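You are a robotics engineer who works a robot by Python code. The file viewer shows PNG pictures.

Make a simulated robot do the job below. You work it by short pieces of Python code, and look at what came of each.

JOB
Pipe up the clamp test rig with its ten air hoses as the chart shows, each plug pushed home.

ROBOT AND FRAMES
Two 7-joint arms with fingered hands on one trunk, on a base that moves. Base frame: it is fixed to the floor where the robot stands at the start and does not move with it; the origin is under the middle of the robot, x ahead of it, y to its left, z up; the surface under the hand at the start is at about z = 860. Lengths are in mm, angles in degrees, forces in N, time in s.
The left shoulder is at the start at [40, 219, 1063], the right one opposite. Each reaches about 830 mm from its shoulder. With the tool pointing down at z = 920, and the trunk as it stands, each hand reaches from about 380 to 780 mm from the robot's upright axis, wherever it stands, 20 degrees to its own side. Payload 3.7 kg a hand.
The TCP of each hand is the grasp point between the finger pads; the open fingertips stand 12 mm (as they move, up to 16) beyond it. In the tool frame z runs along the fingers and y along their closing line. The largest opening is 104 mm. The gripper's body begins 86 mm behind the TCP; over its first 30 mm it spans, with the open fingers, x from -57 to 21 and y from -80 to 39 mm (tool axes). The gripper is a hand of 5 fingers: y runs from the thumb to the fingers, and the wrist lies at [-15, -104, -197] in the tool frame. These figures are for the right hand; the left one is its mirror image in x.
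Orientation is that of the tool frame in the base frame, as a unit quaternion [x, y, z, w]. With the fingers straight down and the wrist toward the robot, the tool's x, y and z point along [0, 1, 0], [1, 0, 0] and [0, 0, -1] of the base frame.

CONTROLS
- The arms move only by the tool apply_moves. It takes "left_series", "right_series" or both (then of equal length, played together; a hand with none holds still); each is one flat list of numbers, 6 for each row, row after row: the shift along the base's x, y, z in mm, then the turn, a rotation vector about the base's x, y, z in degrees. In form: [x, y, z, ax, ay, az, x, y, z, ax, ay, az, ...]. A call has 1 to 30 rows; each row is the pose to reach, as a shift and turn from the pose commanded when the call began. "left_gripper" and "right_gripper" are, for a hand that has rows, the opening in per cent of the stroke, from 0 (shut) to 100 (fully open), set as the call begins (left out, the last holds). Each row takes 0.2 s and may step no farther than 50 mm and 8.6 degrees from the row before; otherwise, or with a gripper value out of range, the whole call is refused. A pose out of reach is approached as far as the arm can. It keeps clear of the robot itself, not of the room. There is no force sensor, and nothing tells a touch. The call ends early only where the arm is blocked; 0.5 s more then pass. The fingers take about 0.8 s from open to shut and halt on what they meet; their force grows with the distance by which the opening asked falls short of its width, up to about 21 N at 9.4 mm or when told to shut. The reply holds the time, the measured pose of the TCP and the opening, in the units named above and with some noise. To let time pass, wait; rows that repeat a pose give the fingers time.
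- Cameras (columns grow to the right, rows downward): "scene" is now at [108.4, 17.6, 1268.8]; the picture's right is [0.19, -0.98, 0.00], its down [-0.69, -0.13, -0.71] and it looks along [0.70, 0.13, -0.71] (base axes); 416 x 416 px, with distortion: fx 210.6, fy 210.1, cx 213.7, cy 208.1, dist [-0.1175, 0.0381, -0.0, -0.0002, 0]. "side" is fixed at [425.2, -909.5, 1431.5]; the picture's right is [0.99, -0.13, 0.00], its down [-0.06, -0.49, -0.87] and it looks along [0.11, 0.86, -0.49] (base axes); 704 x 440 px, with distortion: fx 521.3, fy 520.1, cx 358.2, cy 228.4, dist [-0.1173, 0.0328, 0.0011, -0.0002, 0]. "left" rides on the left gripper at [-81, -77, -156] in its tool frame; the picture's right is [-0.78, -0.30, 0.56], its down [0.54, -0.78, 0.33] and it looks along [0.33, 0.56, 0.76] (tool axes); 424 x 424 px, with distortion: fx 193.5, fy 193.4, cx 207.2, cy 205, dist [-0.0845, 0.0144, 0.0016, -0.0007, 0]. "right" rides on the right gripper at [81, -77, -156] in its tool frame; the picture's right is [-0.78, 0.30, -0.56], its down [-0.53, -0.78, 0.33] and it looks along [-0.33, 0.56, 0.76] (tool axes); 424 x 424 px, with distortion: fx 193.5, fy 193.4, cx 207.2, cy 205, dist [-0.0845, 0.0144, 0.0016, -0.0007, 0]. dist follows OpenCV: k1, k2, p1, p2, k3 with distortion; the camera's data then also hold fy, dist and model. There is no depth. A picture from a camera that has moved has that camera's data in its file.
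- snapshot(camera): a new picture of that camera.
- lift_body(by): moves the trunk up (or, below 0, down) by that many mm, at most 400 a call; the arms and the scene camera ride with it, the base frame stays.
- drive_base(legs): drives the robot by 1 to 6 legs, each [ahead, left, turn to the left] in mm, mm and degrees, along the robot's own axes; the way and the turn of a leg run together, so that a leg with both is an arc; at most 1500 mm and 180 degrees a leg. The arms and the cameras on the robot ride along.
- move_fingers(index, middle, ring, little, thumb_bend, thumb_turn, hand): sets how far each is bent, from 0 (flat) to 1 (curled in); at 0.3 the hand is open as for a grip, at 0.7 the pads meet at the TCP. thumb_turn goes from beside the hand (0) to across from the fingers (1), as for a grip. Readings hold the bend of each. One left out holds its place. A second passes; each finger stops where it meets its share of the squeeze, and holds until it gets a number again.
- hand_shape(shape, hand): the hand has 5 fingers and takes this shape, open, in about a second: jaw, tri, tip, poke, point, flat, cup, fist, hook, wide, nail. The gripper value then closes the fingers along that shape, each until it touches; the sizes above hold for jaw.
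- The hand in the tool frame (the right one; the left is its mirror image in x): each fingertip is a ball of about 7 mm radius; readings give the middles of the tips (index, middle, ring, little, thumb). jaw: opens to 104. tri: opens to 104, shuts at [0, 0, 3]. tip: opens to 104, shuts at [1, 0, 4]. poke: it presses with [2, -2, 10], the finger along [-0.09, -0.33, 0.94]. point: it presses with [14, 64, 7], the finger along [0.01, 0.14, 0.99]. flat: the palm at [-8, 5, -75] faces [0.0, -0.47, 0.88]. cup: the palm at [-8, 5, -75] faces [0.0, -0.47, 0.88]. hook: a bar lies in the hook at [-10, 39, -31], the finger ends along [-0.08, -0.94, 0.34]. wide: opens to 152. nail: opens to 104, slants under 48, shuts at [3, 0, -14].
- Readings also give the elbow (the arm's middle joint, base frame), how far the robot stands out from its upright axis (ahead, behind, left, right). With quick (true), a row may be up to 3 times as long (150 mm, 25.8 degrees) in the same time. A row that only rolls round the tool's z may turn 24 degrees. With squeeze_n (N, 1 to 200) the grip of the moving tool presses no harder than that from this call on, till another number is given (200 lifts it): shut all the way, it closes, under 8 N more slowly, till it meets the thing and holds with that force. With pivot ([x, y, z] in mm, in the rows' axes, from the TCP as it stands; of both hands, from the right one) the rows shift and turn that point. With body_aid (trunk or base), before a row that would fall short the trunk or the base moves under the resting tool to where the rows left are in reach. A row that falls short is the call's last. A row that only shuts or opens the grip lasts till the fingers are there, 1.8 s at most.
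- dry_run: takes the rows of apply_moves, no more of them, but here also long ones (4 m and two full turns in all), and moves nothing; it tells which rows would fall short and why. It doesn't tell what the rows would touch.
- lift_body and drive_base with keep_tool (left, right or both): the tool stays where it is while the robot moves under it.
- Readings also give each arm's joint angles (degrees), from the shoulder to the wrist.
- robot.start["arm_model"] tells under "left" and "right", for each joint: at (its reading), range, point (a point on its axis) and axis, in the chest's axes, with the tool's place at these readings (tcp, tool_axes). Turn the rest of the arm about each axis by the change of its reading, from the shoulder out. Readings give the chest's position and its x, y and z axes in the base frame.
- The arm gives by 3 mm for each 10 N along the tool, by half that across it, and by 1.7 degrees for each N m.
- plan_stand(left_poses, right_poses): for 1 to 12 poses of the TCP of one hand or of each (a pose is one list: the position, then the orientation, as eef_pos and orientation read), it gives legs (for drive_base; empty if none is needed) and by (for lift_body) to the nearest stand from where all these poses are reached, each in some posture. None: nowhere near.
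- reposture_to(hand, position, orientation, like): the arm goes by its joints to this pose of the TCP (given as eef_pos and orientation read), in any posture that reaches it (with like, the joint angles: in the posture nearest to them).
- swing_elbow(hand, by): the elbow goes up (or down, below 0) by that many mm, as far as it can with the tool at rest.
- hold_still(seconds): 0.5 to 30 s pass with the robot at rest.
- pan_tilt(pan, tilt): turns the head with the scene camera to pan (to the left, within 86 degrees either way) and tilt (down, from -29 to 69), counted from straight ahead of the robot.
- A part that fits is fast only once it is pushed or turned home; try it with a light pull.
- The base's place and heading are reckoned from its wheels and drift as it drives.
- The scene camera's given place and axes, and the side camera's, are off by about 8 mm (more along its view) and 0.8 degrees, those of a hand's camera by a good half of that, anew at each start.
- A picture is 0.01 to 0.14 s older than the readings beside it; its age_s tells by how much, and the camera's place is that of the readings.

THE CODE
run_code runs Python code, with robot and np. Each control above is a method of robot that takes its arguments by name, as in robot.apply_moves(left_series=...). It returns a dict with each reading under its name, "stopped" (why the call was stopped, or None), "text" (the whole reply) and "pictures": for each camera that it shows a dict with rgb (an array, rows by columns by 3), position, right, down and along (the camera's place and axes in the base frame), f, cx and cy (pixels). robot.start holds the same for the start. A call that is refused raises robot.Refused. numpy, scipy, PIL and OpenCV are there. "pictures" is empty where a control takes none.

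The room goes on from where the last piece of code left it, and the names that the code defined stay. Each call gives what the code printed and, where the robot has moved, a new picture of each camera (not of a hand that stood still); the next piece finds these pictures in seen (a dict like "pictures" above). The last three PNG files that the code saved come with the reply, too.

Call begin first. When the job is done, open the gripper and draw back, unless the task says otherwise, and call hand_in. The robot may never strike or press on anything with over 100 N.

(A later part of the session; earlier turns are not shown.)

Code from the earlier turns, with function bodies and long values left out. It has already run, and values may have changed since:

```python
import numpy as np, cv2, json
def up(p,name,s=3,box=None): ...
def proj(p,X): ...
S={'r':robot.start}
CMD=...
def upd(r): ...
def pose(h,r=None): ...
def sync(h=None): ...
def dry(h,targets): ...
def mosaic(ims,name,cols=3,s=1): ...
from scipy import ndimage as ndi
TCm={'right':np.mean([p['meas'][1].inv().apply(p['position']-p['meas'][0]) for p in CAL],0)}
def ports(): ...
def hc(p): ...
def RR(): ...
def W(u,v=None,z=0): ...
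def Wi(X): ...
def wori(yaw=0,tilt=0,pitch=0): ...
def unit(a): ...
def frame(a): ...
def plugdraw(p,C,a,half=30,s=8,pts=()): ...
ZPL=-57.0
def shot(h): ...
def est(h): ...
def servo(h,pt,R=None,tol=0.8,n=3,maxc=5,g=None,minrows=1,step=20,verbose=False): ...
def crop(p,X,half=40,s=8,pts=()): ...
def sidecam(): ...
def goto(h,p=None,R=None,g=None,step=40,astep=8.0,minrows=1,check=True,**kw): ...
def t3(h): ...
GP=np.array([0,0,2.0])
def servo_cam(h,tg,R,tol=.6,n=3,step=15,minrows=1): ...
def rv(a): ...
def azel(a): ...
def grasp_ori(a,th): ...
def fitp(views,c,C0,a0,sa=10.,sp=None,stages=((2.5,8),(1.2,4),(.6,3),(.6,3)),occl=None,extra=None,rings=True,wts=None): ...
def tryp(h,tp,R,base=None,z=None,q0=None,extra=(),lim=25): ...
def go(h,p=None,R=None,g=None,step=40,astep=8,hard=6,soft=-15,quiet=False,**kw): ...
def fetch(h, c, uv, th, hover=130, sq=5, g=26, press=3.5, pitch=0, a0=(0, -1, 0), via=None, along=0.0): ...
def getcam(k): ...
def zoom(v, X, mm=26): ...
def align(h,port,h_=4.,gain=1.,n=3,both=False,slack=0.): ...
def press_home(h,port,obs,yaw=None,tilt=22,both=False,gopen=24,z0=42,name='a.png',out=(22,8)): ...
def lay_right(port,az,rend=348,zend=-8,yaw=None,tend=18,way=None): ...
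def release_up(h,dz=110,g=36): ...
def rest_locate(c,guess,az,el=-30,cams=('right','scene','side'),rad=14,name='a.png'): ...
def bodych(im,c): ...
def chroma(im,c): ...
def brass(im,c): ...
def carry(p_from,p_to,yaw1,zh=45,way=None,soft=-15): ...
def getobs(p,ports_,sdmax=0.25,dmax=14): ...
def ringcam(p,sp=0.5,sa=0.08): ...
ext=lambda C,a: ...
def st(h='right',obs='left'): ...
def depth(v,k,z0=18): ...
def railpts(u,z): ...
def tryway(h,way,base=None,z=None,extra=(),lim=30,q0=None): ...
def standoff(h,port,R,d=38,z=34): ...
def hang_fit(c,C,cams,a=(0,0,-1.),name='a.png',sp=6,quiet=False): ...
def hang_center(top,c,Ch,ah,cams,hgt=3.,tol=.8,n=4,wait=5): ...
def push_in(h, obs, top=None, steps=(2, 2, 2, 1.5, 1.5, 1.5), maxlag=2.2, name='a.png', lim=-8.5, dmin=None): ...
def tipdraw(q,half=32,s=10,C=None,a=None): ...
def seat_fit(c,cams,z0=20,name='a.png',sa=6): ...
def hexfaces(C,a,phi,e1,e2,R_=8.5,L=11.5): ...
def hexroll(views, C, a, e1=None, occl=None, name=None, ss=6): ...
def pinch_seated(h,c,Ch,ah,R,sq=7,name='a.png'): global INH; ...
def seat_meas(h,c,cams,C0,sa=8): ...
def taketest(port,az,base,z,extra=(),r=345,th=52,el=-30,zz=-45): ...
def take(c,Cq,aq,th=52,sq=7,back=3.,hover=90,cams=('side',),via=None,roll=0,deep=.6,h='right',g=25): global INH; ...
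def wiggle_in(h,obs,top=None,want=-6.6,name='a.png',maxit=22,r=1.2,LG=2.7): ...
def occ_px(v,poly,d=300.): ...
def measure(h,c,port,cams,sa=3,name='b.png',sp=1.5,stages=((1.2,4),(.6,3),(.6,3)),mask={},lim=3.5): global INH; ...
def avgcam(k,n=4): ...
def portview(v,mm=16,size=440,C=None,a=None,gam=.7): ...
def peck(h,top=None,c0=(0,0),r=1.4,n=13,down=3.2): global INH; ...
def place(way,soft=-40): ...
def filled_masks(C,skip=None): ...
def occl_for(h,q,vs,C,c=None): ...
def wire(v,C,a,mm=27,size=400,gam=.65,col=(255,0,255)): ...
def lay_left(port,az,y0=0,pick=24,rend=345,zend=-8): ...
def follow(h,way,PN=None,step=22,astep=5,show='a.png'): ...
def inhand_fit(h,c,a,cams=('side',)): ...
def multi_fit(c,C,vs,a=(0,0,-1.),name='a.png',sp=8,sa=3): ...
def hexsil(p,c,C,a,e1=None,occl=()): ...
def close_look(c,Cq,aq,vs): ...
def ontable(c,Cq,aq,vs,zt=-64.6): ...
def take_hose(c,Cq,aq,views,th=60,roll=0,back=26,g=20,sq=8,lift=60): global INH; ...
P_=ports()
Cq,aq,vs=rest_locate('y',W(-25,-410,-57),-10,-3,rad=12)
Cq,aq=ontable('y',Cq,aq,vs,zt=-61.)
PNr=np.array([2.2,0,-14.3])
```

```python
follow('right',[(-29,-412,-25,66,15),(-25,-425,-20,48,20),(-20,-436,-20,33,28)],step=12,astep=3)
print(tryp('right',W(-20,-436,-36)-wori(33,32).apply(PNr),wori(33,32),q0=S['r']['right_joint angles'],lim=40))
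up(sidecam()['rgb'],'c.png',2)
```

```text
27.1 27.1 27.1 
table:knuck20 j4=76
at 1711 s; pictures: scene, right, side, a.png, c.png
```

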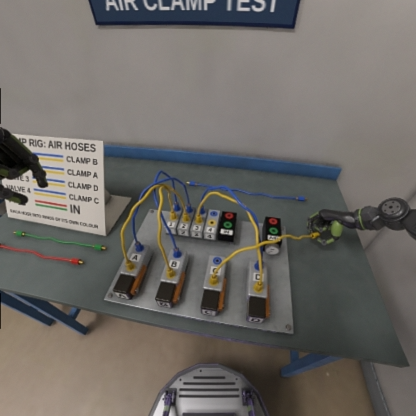

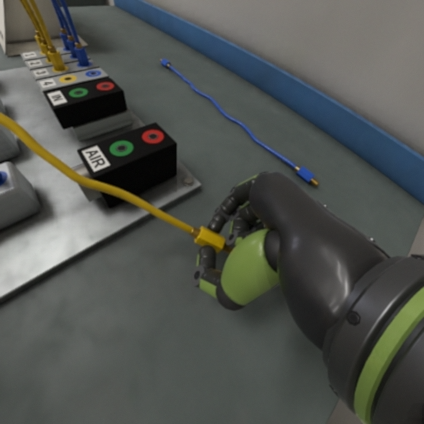

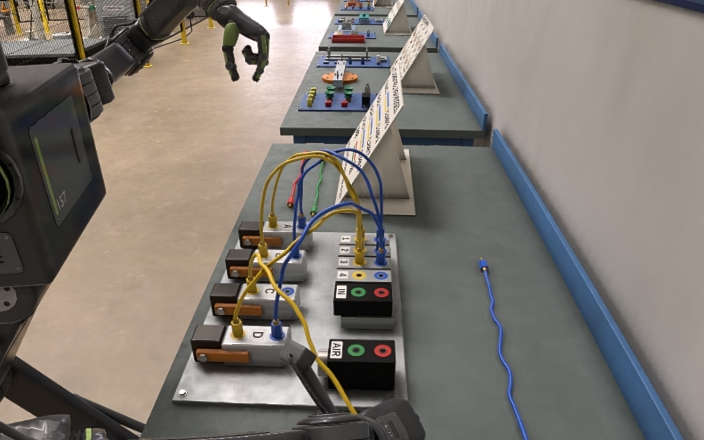

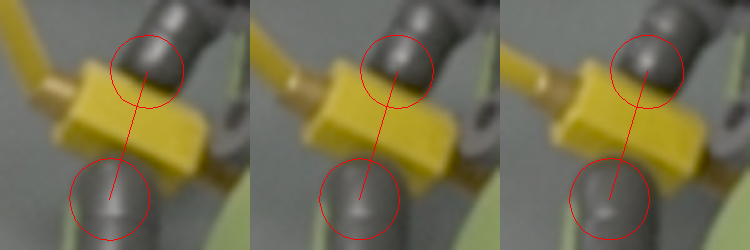

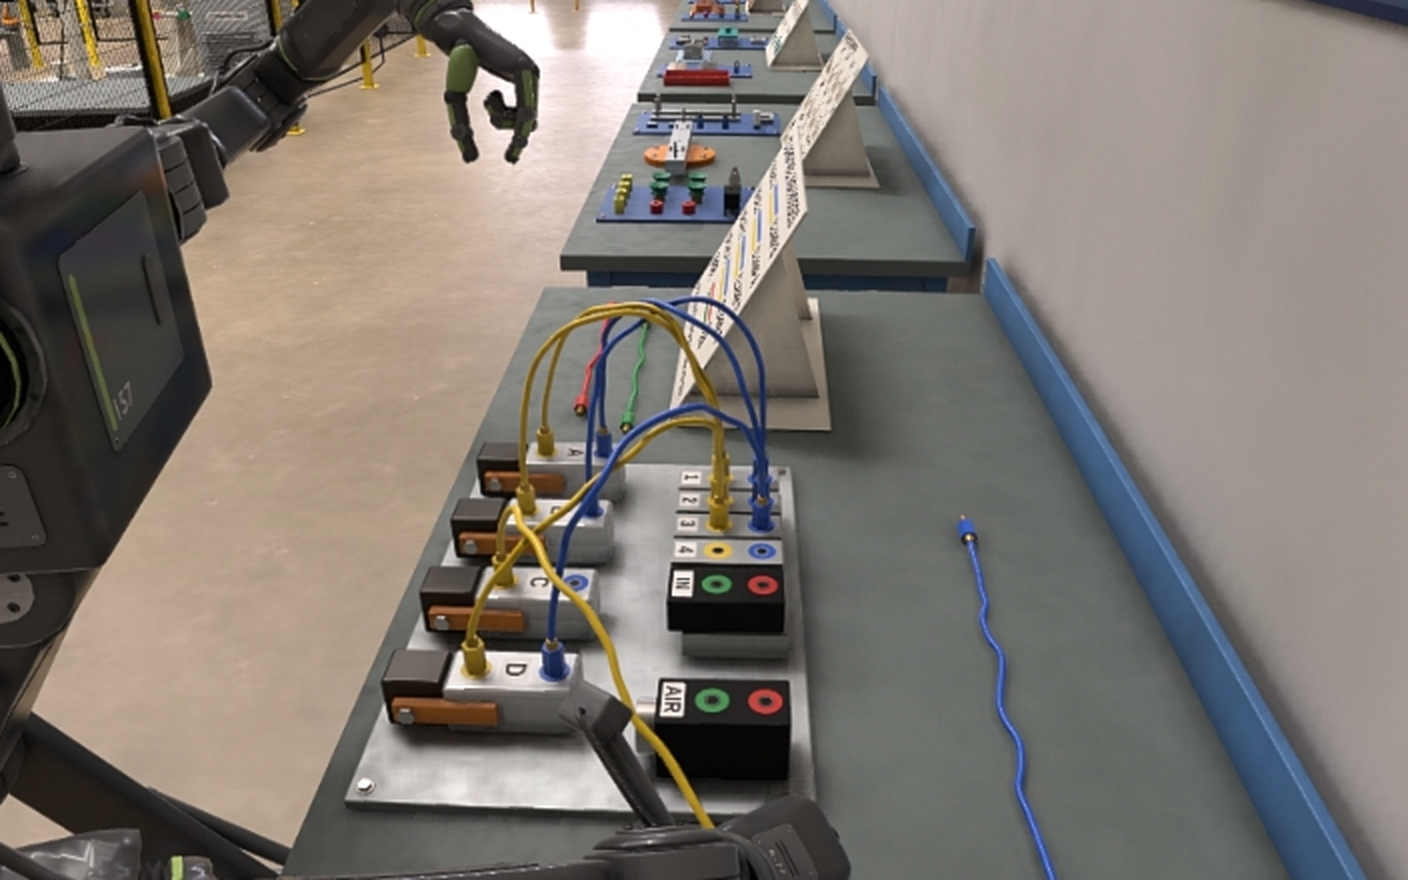

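```python
follow('right',[(-21,-434,-32,33,31)],step=12,astep=3,show=None)
release_up('right',dz=90)
upd(robot.hand_shape(shape='tip',hand='right')); sync()
goto('right',g=25,minrows=3)
go('right',W(-22,-435,60),wori(35,-15),step=25)
upd(robot.hold_still(seconds=2))
Cq,aq,vs=rest_locate('y',W(-22,-430,-50),-55,-25,cams=('right','scene'),rad=12)
```

```text
27.1 
rest [ -49.7 -412.2  -53.6] (np.float64(-32.4), np.float64(-3.6)) [0.1 0.1] 0.142
at 1722 s; pictures: scene, right, side, a.png
```

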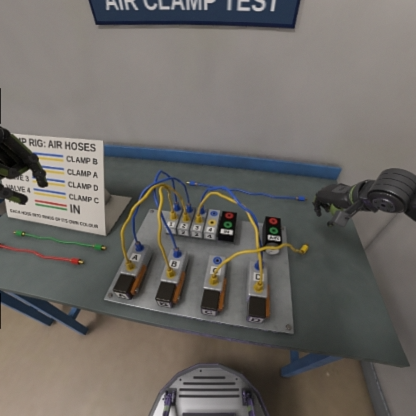

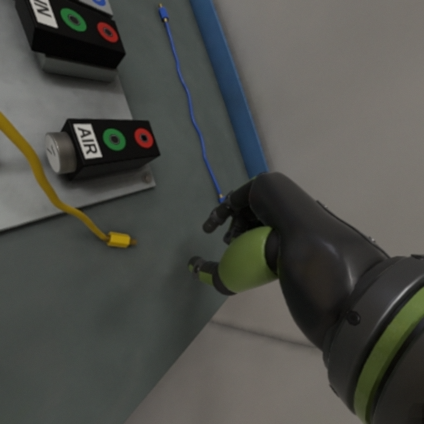

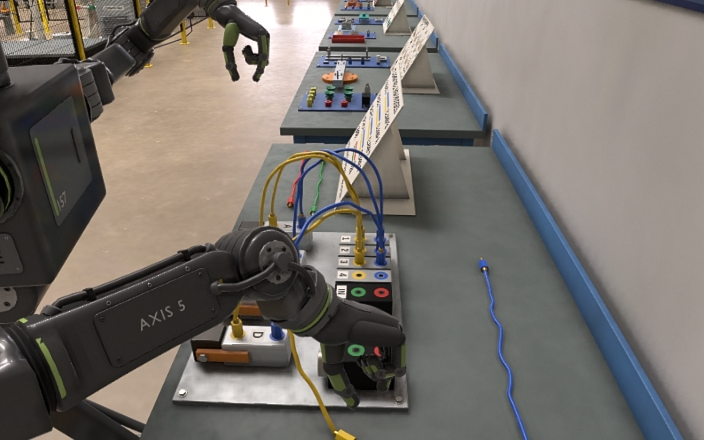

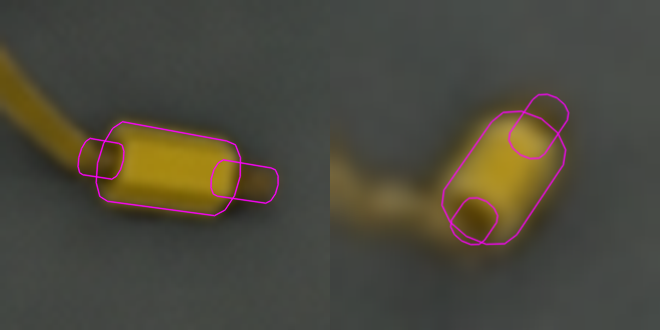

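```python
R=wori(57,-35); go('right',Cq+[0,0,35]+R.apply([0,0,-10]),R,step=25,soft=-30)
v2=getcam('right'); vs=[v2]+vs; Cq,aq,e=fitp(vs,'y',Cq,aq,sa=6); print(Wi(Cq),azel(aq),round(e,3)); e1=np.cross([0,0,1],aq)
hexsil(v2,'y',Cq,aq,e1); f=hexroll([v2],Cq,aq,e1=e1,name='b.png'); mosaic([wire(v,Cq,aq,size=330) for v in vs],'a.png',4)
```

```text
[ -48.2 -412.3  -58. ] (np.float64(-32.7), np.float64(-0.9)) 0.176
outline: flat at 25.0 ratio 1.52 [1.1, 1.2, 1.3, 1.4, 1.5, 1.5, 1.5, 1.4, 1.3, 1.2, 1.1, 1.0]
flat at -27.0 [(-27.0, 9.3)]
at 1723 s; pictures: scene, right, side, b.png, a.png
```

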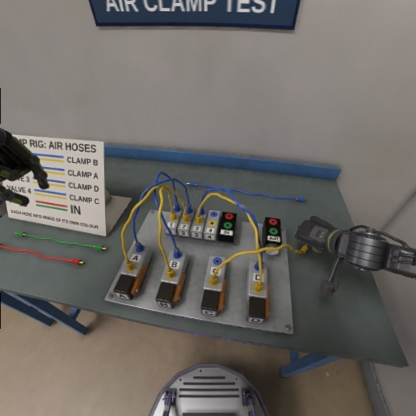

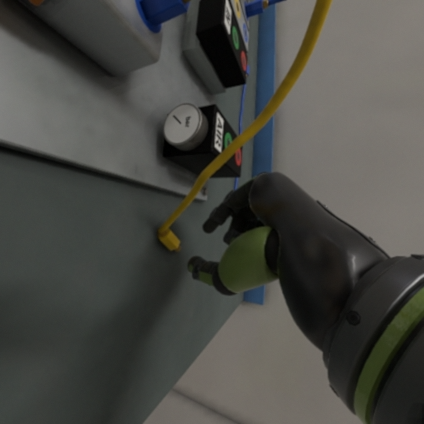

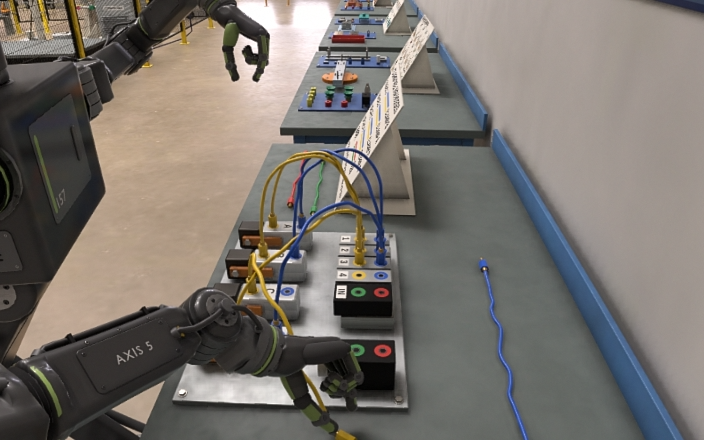

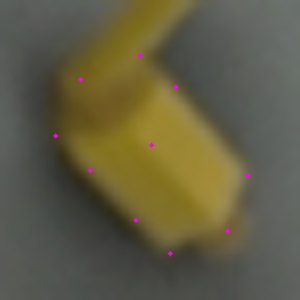

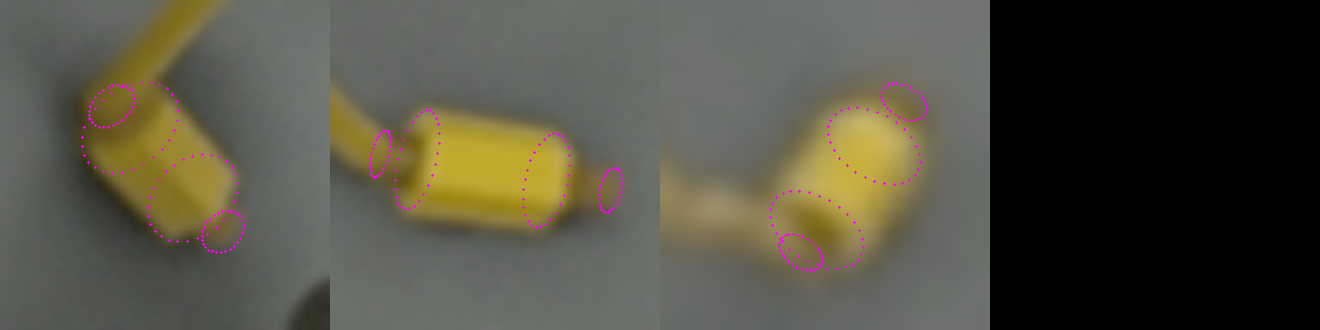

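```python
go('right',W(-45,-430,60),wori(40,-10),step=25,soft=-30)
vs=[getcam(k) for k in('scene','side','right','left')]
def trace(vs,c,p0,d0,L,st=6,beam=300,wc=6.):
    maps=[]
    for v in vs:
        s=bodych(v['rgb'],c); maps.append(ndi.gaussian_filter(np.clip(s/np.percentile(s[s>1],80),0,1.2),.7))
    def sc(X):
        t=0
        for v,m in zip(vs,maps):
            u=proj(v,X); z=(X-v['position'])@v['along']
            val=ndi.map_coordinates(m,[u[:,1],u[:,0]],order=1,cval=.35); t=t+np.log(np.where(z>20,val,.35)+.12)
        return t
    rng=np.random.default_rng(0); Pp=np.array([[p0]]); D=np.array([d0],float); Sx=np.zeros(1)
    for i in range(int(L/st)):
        K=24; n=rng.normal(size=(len(D),K,3))*.16; Dn=D[:,None]+n; Dn/=np.linalg.norm(Dn,axis=2,keepdims=True)
        Xn=Pp[:,-1][:,None]+st*Dn; s=Sx[:,None]+sc(Xn.reshape(-1,3)).reshape(len(D),K)-wc*((Dn-D[:,None])**2).sum(2)
        idx=np.argsort(-s.ravel())[:beam]; a,b=np.unravel_index(idx,s.shape); Pp=np.concatenate([Pp[a],Xn[a,b][:,None]],1); D=Dn[a,b]; Sx=s[a,b]
    return Pp[0]
def showtr(vs,T,name='a.png',size=420):
    ims=[]
    for v in vs:
        u=proj(v,T); c_=((u.min(0)+u.max(0))/2); hp=int(min(200,max(40,(u.max(0)-u.min(0)).max()/2+15))); b=np.round(c_-hp).astype(int)
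        Pd=np.pad(v['rgb'],((400,400),(400,400),(0,0))); b=np.clip(b,-390,600); im=cv2.resize(Pd[b[1]+400:b[1]+400+2*hp,b[0]+400:b[0]+400+2*hp],(size,size),interpolation=cv2.INTER_CUBIC).copy()
        for x in (u-b+.5)*size/(2*hp): cv2.circle(im,tuple(np.round(x).astype(int).tolist()),1,(255,0,255),-1)
        ims.append(im)
    mosaic(ims,name,len(ims))
TC=trace(vs,'y',P_['Cy']+[0,0,30],[0,0,1],410)
print(np.array([Wi(x) for x in TC[::4]]).round())
showtr(vs,TC)
```

```text
[[-218. -155.   18.]
 [-214. -161.   41.]
 [-208. -172.   61.]
 [-203. -188.   78.]
 [-196. -204.   94.]
 [-192. -225.  105.]
 [-185. -248.  108.]
 [-174. -268.  103.]
 [-163. -285.   90.]
 [-150. -300.   77.]
 [-134. -315.   66.]
 [-124. -330.   51.]
 [-119. -346.   33.]
 [-111. -359.   15.]
 [ -98. -370.   -2.]
 [ -86. -382.  -19.]
 [ -75. -398.  -33.]
 [ -60. -413.  -44.]]
at 1725 s; pictures: scene, right, side, a.png
```

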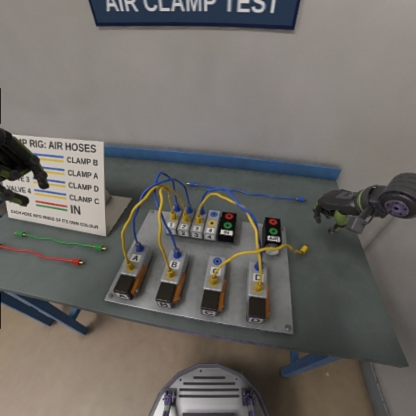

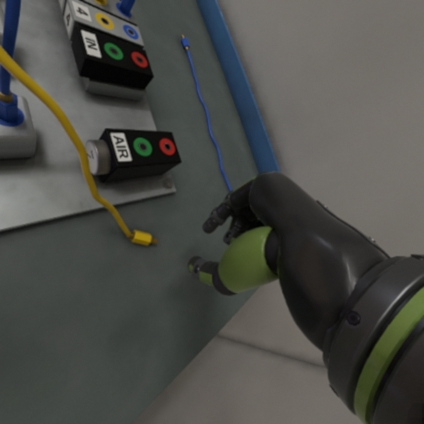

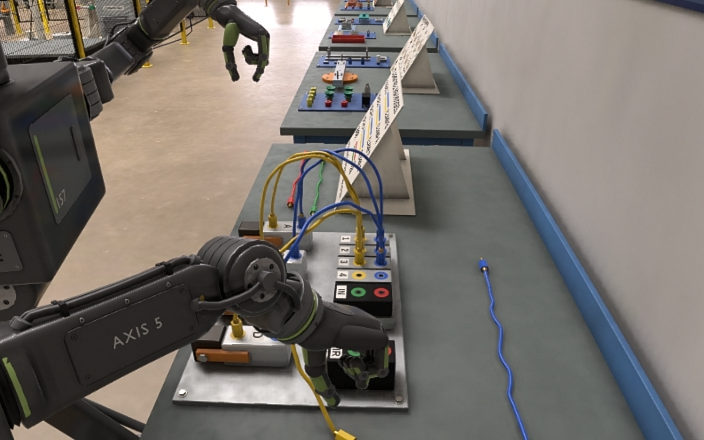

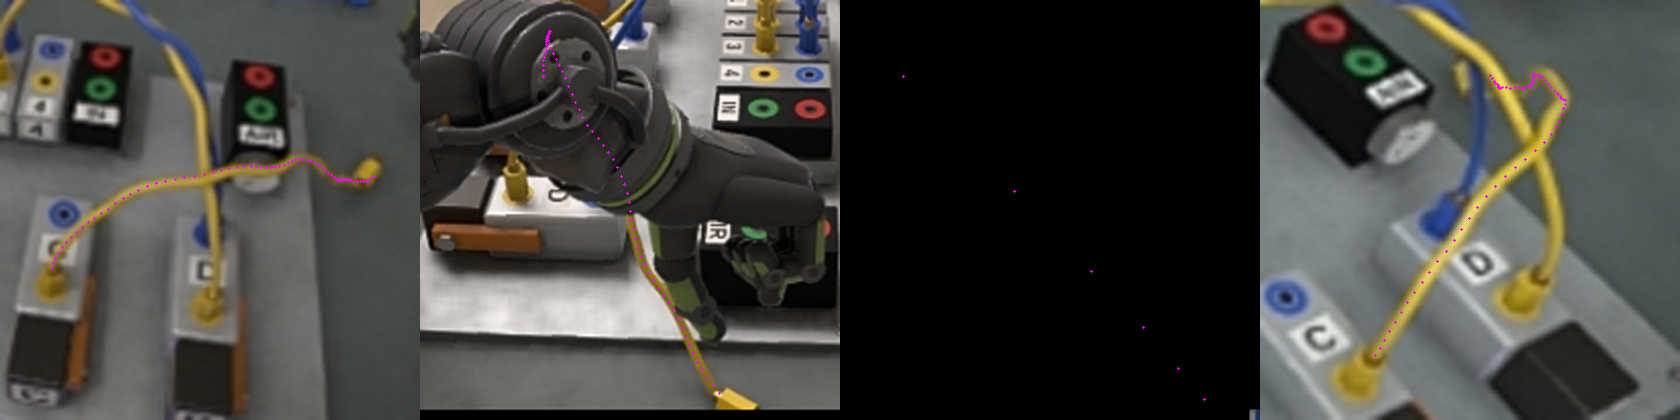

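```python
A=Wi(P_['Cy'])
def pol(A,az,r,z): return (A[0]+r*np.cos(np.radians(az)),A[1]+r*np.sin(np.radians(az)),z)
for yaw,t_ in ((40,-35),(25,-35),(25,-50),(40,-50)):
    R=wori(yaw,t_); print('L',yaw,t_,tryp('left',W(*pol(A,-52,110,240)),R,q0=S['r']['left_joint angles'],lim=40), dry('left',[(W(*pol(A,-52,110,240)),R)])['text'][:60])
wayR=[(*pol(A,-56,305,-20),50,14),(*pol(A,-54,305,50),40,12),(*pol(A,-52,290,130),38,8),(*pol(A,-52,265,200),38,8),(*pol(A,-52,200,110),38,40)]
tryway('right',wayR,q0=S['r']['right_joint angles'])
for yaw in (0,20,40,60):
    R=wori(yaw,30); print('take',yaw,tryp('right',W(*pol(A,-52,175,90)),R,q0=S['r']['right_joint angles'],lim=40))
```

```text
L 40 -35 clear j4=115 every row is in reach
left fingertips at the last pose, as n
L 25 -35 clear j4=118 every row is in reach
left fingertips at the last pose, as n
L 25 -50 clear j4=127 every row is in reach
left fingertips at the last pose, as n
L 40 -50 clear j4=125 every row is in reach
left fingertips at the last pose, as n
(-47, -408, -20, 50, 14) clear [80, 67, -99, 91, 117, -41, -29]
(-39, -402, 50, 40, 12) clear [92, 71, -102, 100, 103, -43, -4]
(-39, -384, 130, 38, 8) clear [102, 69, -99, 105, 97, -53, 9]
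(-55, -364, 200, 38, 8) clear [110, 67, -96, 107, 100, -62, 15]
(-95, -313, 110, 38, 40) clear [89, 69, -96, 106, 127, -43, 2]
take 0 clear j4=134
take 20 clear j4=124
take 40 clear j4=112
take 60 clear j4=99
at 1725 s; pictures: scene, side
```

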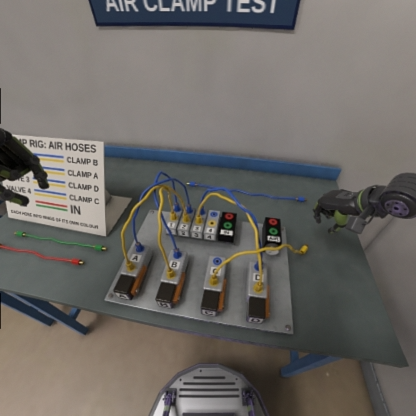

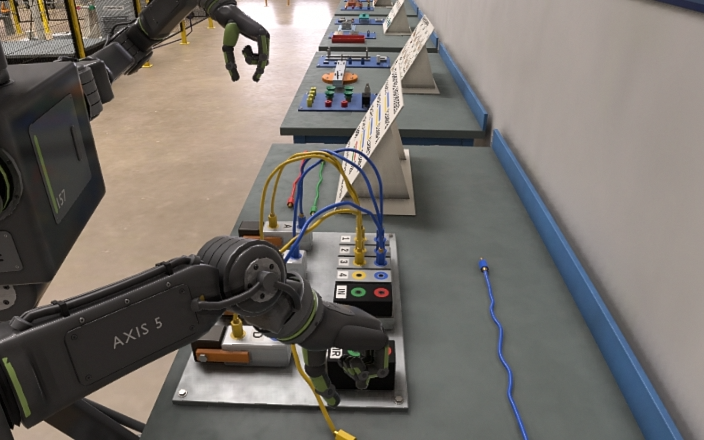

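```python
upd(robot.hand_shape(shape='nail',hand='right')); sync()
C1,a1=fetch('right','y',(-48.2,-412.3),12,hover=90,press=4.2,g=24,a0=(np.cos(np.radians(-33)),np.sin(np.radians(-33)),0))
follow('right',wayR[:4],step=14,astep=3,show='b.png')
```

```text
Traceback (most recent call last):
  File "code220", line 2, in <module>
    C1,a1=fetch('right','y',(-48.2,-412.3),12,hover=90,press=4.2,g=24,a0=(np.cos(np.radians(-33)),np.sin(np.radians(-33)),0))
          ~~~~~^^^^^^^^^^^^^^^^^^^^^^^^^^^^^^^^^^^^^^^^^^^^^^^^^^^^^^^^^^^^^^^^^^^^^^^^^^^^^^^^^^^^^^^^^^^^^^^^^^^^^^^^^^^^^^
  File "code72", line 9, in fetch
    p=shot(h); q=hc(p); Cg=find_plug(q,c,Cp,18); C0,a0_,e,x=fit_table([q],c,Cg,ap)
                 ~~^^^
  File "code12", line 35, in hc
    p['avg']=toolpose(p); return corr(p,HE[p['hand']],'avg')
                                 ~~~~^^^^^^^^^^^^^^^^^^^^^^^
  File "code8", line 24, in corr
    t,R=p[src]; pos=t+R.apply(TC[p['hand']]); Rm=R.as_matrix()@RC[p['hand']]
                              ~~^^^^^^^^^^^
IndexError: only integers, slices (`:`), ellipsis (`...`), numpy.newaxis (`None`) and integer or boolean arrays are valid indices
at 1727 s; pictures: scene, right, side
```

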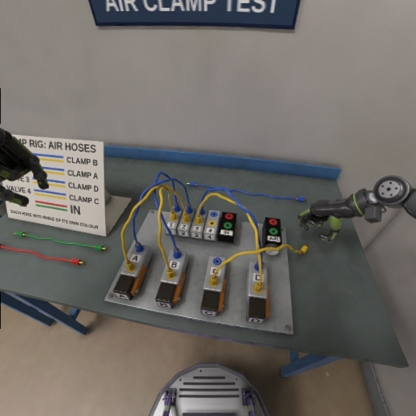

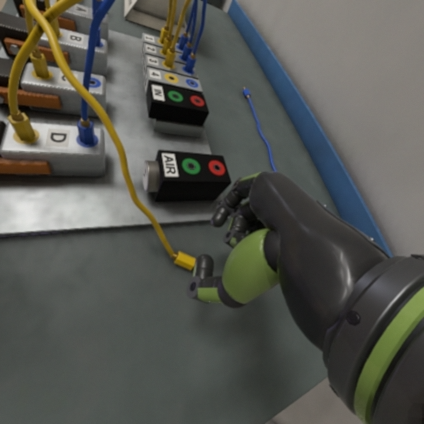

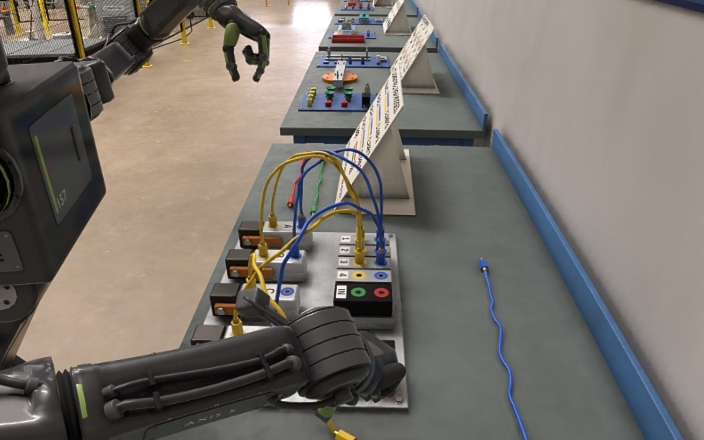

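```python
import linecache,re,dis,types
HOSE_C=TC
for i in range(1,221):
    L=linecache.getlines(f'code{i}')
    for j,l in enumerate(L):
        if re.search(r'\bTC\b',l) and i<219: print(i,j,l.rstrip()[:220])
def gl(code):
    s={i.argval for i in dis.get_instructions(code) if i.opname=='LOAD_GLOBAL'}
    for k in code.co_consts:
        if isinstance(k,types.CodeType): s|=gl(k)
    return s
USED=set()
for k,v in list(globals().items()):
    if isinstance(v,types.FunctionType) and v.__code__.co_filename.startswith('code'): USED|=gl(v.__code__)
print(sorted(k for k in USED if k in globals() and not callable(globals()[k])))
print([k for k in ('trace','showtr','pol','sc','sd','f','e','X','A','R') if k in USED])
```

```text
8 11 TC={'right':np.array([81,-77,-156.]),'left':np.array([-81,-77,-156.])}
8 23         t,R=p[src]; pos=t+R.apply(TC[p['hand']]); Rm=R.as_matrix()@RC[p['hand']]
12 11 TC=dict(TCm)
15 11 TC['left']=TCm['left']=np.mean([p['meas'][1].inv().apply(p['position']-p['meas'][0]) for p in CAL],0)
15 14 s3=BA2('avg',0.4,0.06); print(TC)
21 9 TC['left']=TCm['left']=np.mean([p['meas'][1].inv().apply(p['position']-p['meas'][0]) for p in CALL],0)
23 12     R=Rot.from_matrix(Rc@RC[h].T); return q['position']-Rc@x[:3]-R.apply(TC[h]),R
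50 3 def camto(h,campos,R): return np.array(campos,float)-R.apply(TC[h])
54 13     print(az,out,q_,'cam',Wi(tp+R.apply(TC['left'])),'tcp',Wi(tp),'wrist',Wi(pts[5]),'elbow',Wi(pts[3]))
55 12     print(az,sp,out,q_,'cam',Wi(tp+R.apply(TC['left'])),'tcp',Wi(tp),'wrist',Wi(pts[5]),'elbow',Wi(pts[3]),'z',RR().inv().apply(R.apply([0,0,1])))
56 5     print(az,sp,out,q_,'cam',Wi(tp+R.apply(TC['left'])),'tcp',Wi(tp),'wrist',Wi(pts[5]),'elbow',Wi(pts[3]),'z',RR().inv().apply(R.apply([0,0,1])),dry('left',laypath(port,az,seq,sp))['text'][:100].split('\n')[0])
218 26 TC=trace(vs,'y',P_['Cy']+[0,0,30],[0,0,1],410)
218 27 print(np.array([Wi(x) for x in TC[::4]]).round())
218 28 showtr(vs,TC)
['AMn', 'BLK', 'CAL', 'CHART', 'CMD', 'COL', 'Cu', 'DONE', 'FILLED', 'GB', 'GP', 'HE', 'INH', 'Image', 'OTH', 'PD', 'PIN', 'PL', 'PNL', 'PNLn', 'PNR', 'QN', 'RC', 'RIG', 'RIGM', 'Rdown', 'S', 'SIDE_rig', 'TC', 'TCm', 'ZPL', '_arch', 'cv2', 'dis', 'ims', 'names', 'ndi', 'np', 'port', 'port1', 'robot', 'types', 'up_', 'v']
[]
at 1727 s; pictures: none, as the robot has not moved
```

```python
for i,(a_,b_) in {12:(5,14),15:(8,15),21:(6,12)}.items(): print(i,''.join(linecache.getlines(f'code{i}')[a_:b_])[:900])
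TC=dict(TCm); print(TC)
for h_ in('right','left'):
    p=shot(h_); print(h_,p['meas'][1].inv().apply(p['position']-p['meas'][0])); q=ringcam(p); print(q.get('fit'))
```

```text
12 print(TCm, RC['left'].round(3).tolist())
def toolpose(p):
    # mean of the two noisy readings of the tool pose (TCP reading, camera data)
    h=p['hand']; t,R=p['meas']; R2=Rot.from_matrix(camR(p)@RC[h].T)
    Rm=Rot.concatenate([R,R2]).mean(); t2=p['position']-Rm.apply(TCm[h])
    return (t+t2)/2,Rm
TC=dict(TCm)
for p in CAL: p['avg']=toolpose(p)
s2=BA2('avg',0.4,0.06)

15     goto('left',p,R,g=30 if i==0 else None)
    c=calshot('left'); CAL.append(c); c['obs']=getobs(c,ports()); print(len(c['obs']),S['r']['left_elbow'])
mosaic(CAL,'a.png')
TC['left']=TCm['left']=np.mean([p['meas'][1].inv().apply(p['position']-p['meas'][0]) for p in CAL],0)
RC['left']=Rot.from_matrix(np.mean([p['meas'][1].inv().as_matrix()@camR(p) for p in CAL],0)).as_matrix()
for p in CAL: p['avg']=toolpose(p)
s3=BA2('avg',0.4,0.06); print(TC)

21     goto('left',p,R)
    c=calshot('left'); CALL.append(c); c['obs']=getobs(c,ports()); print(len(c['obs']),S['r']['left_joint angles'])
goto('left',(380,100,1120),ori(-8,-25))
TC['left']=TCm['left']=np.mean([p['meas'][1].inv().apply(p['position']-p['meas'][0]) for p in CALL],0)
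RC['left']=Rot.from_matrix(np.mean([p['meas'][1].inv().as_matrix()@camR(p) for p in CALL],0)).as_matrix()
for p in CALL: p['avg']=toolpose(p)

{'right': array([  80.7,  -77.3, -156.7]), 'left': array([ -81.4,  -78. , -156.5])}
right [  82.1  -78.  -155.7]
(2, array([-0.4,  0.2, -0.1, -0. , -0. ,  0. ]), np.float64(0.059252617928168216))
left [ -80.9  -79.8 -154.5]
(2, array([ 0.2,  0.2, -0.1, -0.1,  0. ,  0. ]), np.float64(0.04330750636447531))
at 1727 s; pictures: none, as the robot has not moved
```

```python
C1,a1=fetch('right','y',(-48.2,-412.3),12,hover=90,press=4.2,g=24,a0=(np.cos(np.radians(-33)),np.sin(np.radians(-33)),0))
follow('right',wayR[:4],step=14,astep=3,show='b.png')
```

```text
plug [ -55.3 -408.   -57. ] (np.float64(-21.3), np.float64(0.0)) [-7.2  5.9 -0. ] 0.361
Traceback (most recent call last):
  File "code223", line 1, in <module>
    C1,a1=fetch('right','y',(-48.2,-412.3),12,hover=90,press=4.2,g=24,a0=(np.cos(np.radians(-33)),np.sin(np.radians(-33)),0))
          ~~~~~^^^^^^^^^^^^^^^^^^^^^^^^^^^^^^^^^^^^^^^^^^^^^^^^^^^^^^^^^^^^^^^^^^^^^^^^^^^^^^^^^^^^^^^^^^^^^^^^^^^^^^^^^^^^^^
  File "code72", line 15, in fetch
    if np.linalg.norm(C1-C0)>6: mosaic(ims,'a.png'); raise Short('plug fit unsure')
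                                                     ^^^^^^^^^^^^^^^^^^^^^^^^^^^^^^
Short: plug fit unsure
at 1729 s; pictures: scene, right, side, a.png
```

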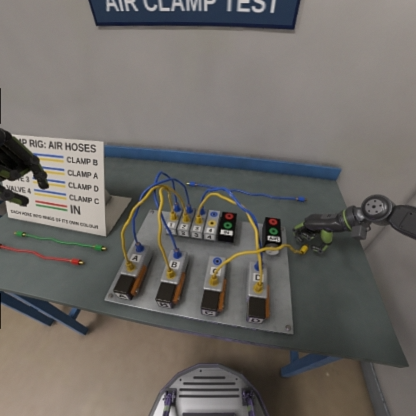

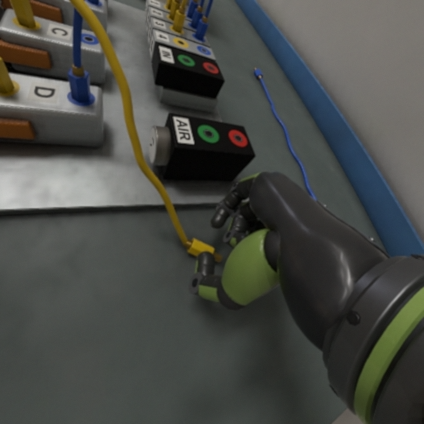

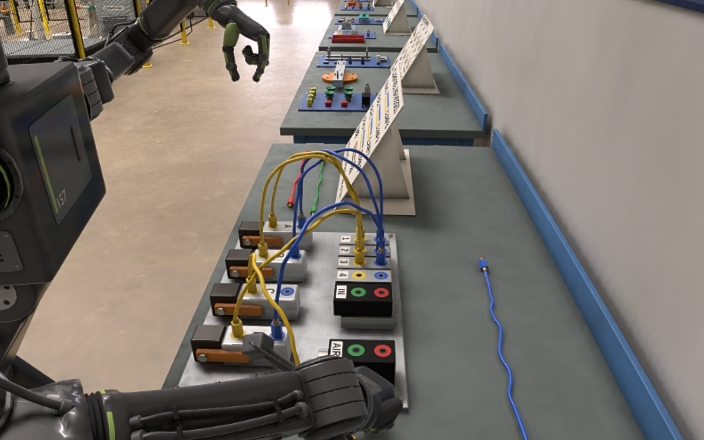

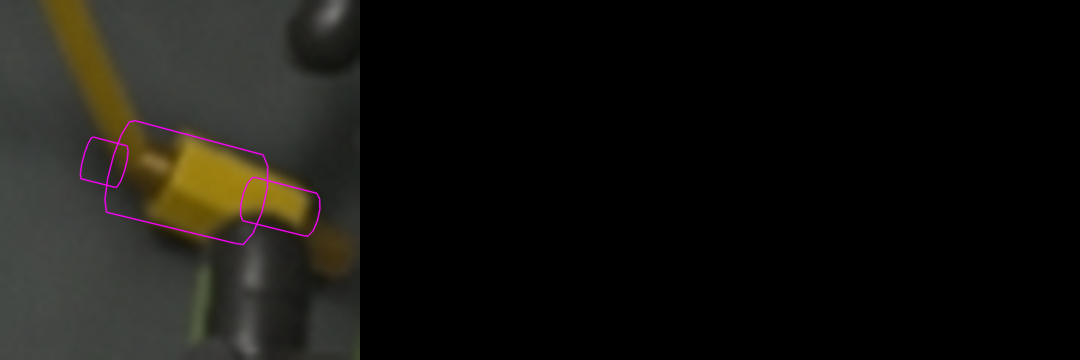

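```python
def nail_above(h,C1,a1,th):
    PN=np.array([2.2 if h=='right' else -2.2,0,-14.3]); Rp=wori(azel(a1)[0]+90,th); tg=C1-Rp.apply(PN)
    p=servo(h,tg+[0,0,7],Rp); return tg,plugdraw(hc(p),C1,a1,30,6)
def nail_close(h,tg,press=4.2,sq=5):
    PN=np.array([2.2 if h=='right' else -2.2,0,-14.3])
    goto(h,tg+S['off'][h]+[0,0,-press],minrows=2); (t,R),p=est(h); print('down',R.inv().apply(t-tg),(t-tg)[2].round(1))
    goto(h,g=0,minrows=5,squeeze_n=sq); print(t3(h))
    goto(h,CMD[h][0]+[0,0,20],step=8); print(t3(h))
    return crop(hc(shot(h)),pose(h)[0]+pose(h)[1].apply(PN),30,6)
C1=W(-48.2,-412.3,-57); a1=RR().apply([np.cos(np.radians(-32.7)),np.sin(np.radians(-32.7)),0])
tg,im=nail_above('right',C1,a1,12); mosaic([im],'a.png',1)
```

```text
at 1730 s; pictures: scene, right, side, a.png
```

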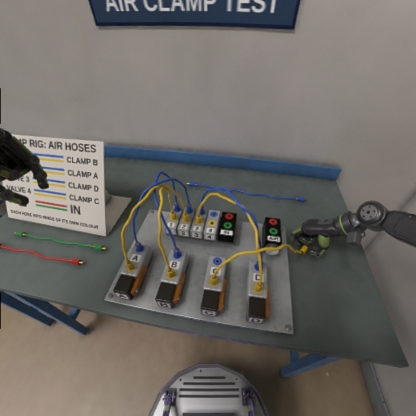

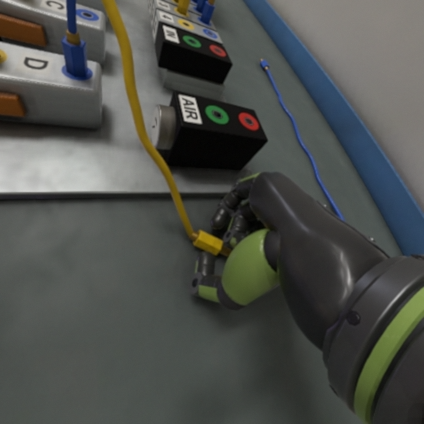

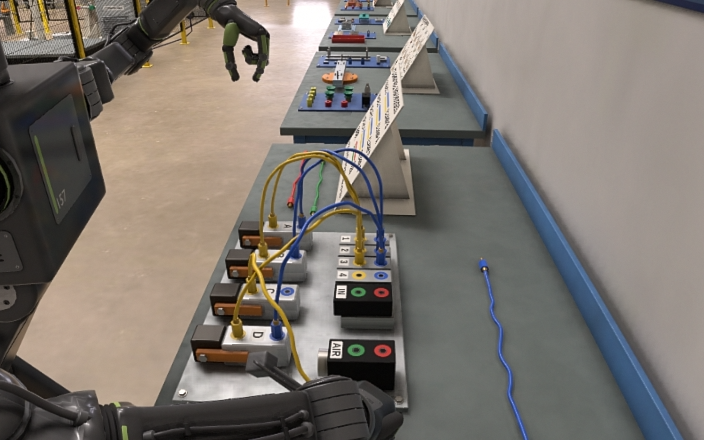

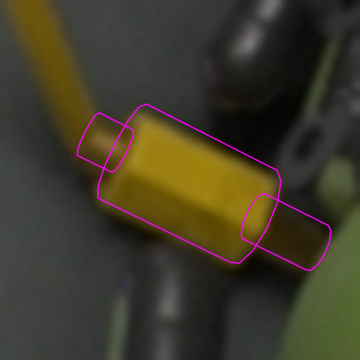

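```python
im=nail_close('right',tg)
follow('right',wayR[:4],step=14,astep=3,show='b.png')
upd(robot.hold_still(seconds=3))
vs=[getcam(k) for k in('scene','side','left')]
HC=trace(vs,'y',P_['Cy']+[0,0,30],[0,0,1],400)
print(np.array([Wi(x) for x in HC[::4]]).round())
showtr(vs,HC)
```

```text
down [-1.1  0.   2.3] -2.5
op 12.5 i [  4.7  13.3 -13.8] m [ -8.9  -3.4 -56.1] t [  2.8 -14.5 -16.2]
op 12.1 i [  4.7  13.3 -13.8] m [ -9.2  -2.9 -56.4] t [  2.9 -14.6 -15.2]
27.9 27.9 27.8 27.8 
[[-218. -155.   18.]
 [-217. -155.   42.]
 [-216. -155.   66.]
 [-215. -155.   90.]
 [-216. -155.  114.]
 [-216. -161.  137.]
 [-214. -170.  159.]
 [-207. -180.  179.]
 [-196. -193.  197.]
 [-182. -206.  211.]
 [-166. -222.  220.]
 [-152. -241.  225.]
 [-140. -261.  226.]
 [-129. -282.  222.]
 [-111. -297.  217.]
 [ -94. -313.  212.]
 [ -81. -331.  203.]]
at 1743 s; pictures: scene, right, side, b.png, a.png
```

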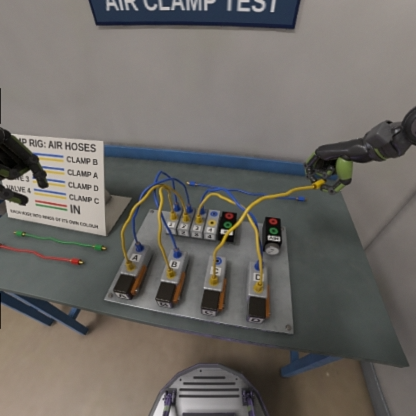

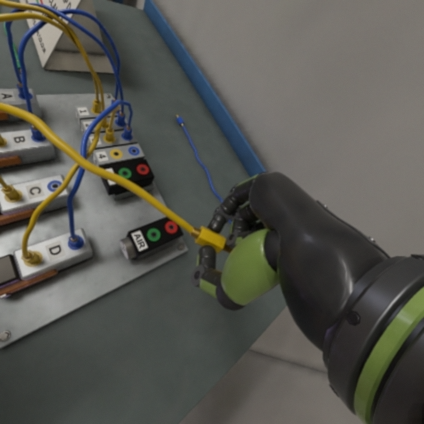

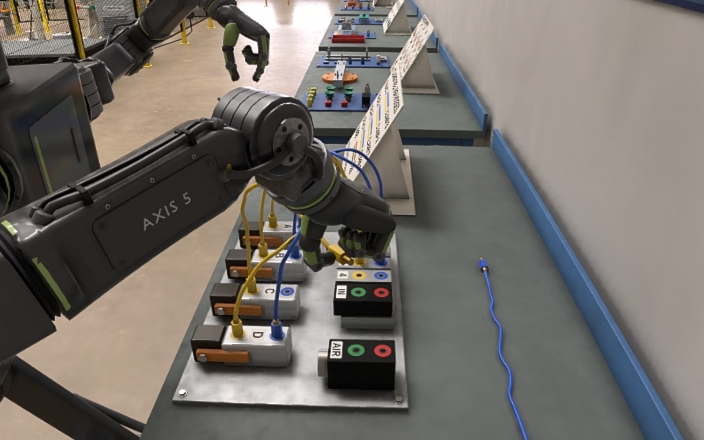

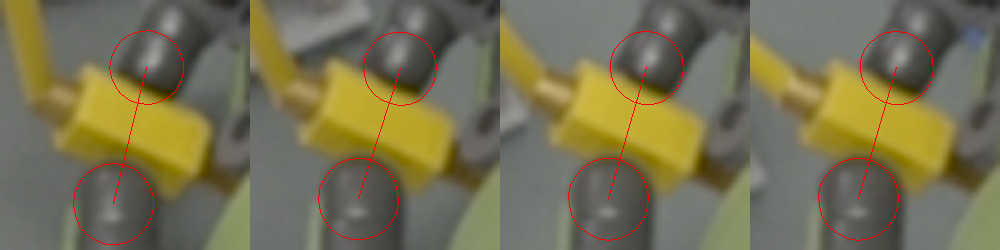

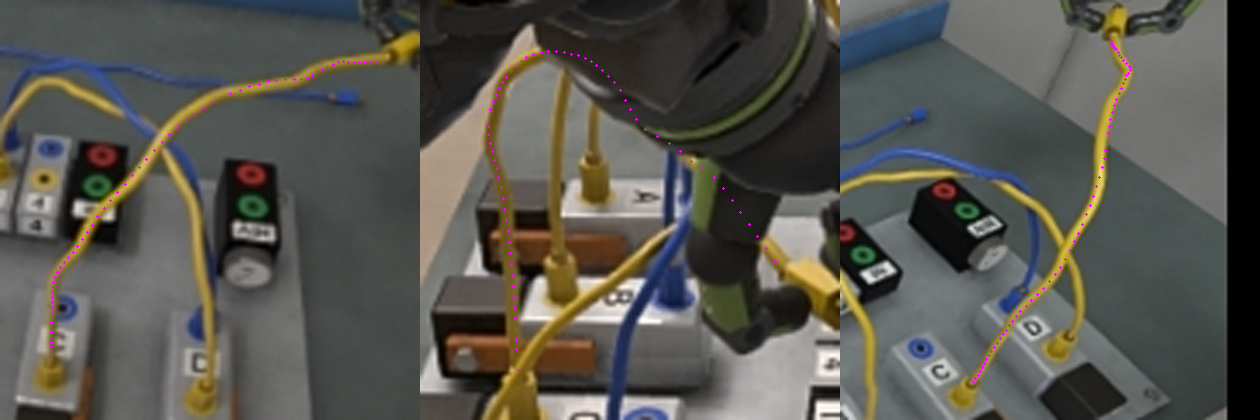

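```python
Xh=HC[42]; RL=wori(40,-35)
print(Wi(Xh),azel(unit(HC[45]-HC[39])))
go('left',W(-230,-60,330),wori(20,-35),g=35)
go('left',Xh-RL.apply([0,0,4+35]),RL,step=25)
vs=[getcam(k) for k in('scene','side','left','right')]
HC=trace(vs,'y',P_['Cy']+[0,0,30],[0,0,1],400)
print(np.array([Wi(x) for x in HC[36:50:2]]).round(1))
showtr(vs[:3],HC[25:60])
i_=np.argmin(np.linalg.norm(HC-Xh,axis=1)); Xh=HC[i_-1:i_+2].mean(0); print(Wi(Xh))
```

```text
[-159.  -230.9  222.6] (np.float64(-52.4), np.float64(12.2))
[[-229.4 -193.6  226.5]
 [-230.7 -197.1  237.9]
 [-231.9 -200.1  249.4]
 [-232.9 -203.2  261. ]
 [-233.6 -205.9  272.6]
 [-234.7 -209.   284.2]
 [-235.5 -211.7  295.8]]
[-229.4 -193.5  226.5]
at 1747 s; pictures: scene, left, side, a.png
```

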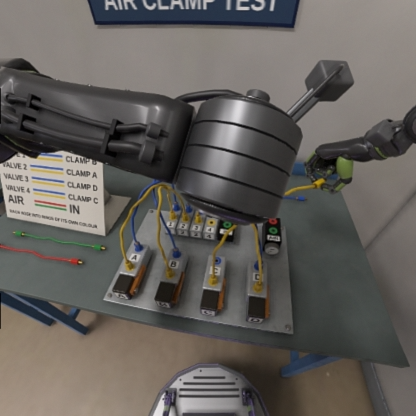

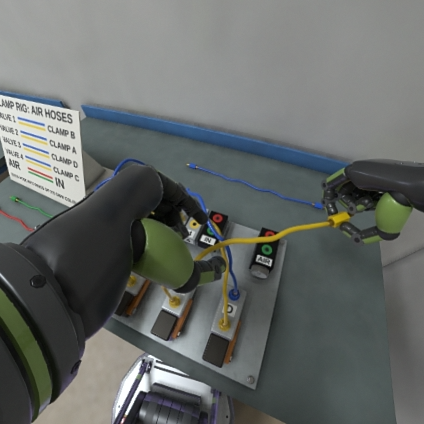

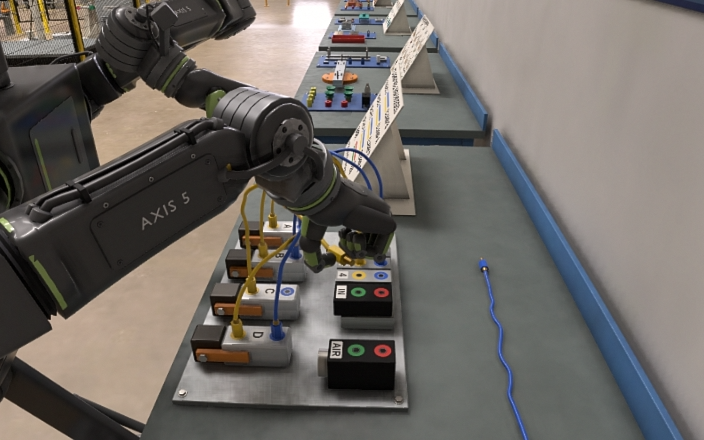

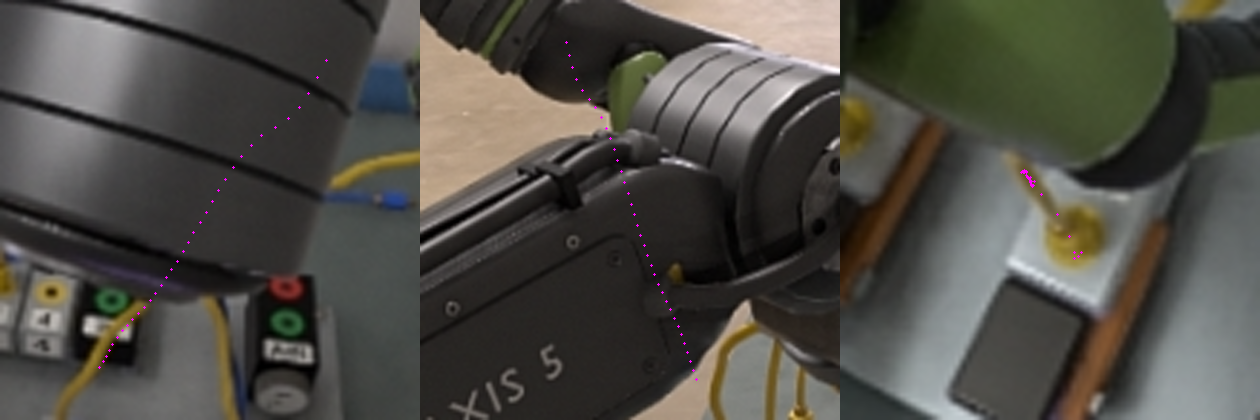

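```python
Xh=W(-159,-230.9,222.6); dh=RR().apply([np.cos(np.radians(-52.4))*.977,np.sin(np.radians(-52.4))*.977,.21])
def hosept(vs,c,X,d,rad=7,L=10):
    e1,e2=frame(d); g=np.arange(-rad,rad+.1,.5); a,b=np.meshgrid(g,g); Q=X+a.reshape(-1,1)*e1+b.reshape(-1,1)*e2; s=-((a**2+b**2)/rad**2).ravel()*.1
    for v in vs:
        m=bodych(v['rgb'],c); m=ndi.gaussian_filter(np.clip(m/np.percentile(m[m>1],80),0,1.),1.5)
        for k in(-L,-L/2,0,L/2,L):
            u=proj(v,Q+k*d); s=s+np.log(ndi.map_coordinates(m,[u[:,1],u[:,0]],order=1)+.1)/5
    return Q[s.argmax()]
Xn=hosept(vs[2:],'y',Xh,dh); print(Wi(Xn),rv(Xn-Xh))
def marks(v,pts,X,half=40,size=400):
    u=proj(v,X)[0].astype(int); b=u-half; Pd=np.pad(v['rgb'],((200,200),(200,200),(0,0))); im=cv2.resize(Pd[b[1]+200:b[1]+200+2*half,b[0]+200:b[0]+200+2*half],(size,size),interpolation=cv2.INTER_CUBIC).copy()
    for x in (proj(v,np.array(pts))-b+.5)*size/(2*half): cv2.circle(im,tuple(np.round(x).astype(int).tolist()),3,(255,0,255),1)
    return im
mosaic([marks(v,[Xn+k*dh for k in(-10,0,10)],Xn) for v in vs[2:]],'a.png',2)
```

```text
[-157.2 -229.9  221.1] [ 1.8  1.  -1.5]
at 1747 s; pictures: a.png
```

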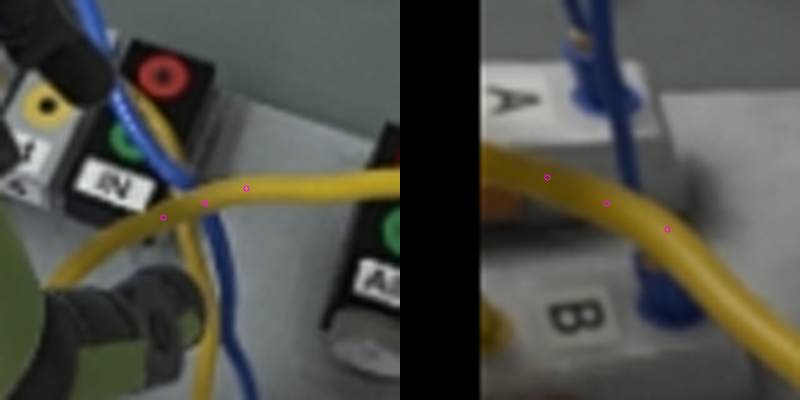

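```python
tg=Xn-RL.apply([-.5,0,2.5]); S['off'].pop('left',None)
q,e=servo_cam('left',tg,RL,step=12); im1=tipdraw(q,30,6)
goto('left',g=0,minrows=5,squeeze_n=7); print(t3('left'))
q=getcam('left'); mosaic([im1,tipdraw(q,30,6),marks(getcam('right'),[Xn],Xn,50,360)],'a.png',3)
```

```text
op 0.0 i [-1.9  4.1  3.8] m [  8.9  -4.1 -52.7] t [ -0.2 -11.6   4.2]
at 1753 s; pictures: scene, left, side, a.png
```

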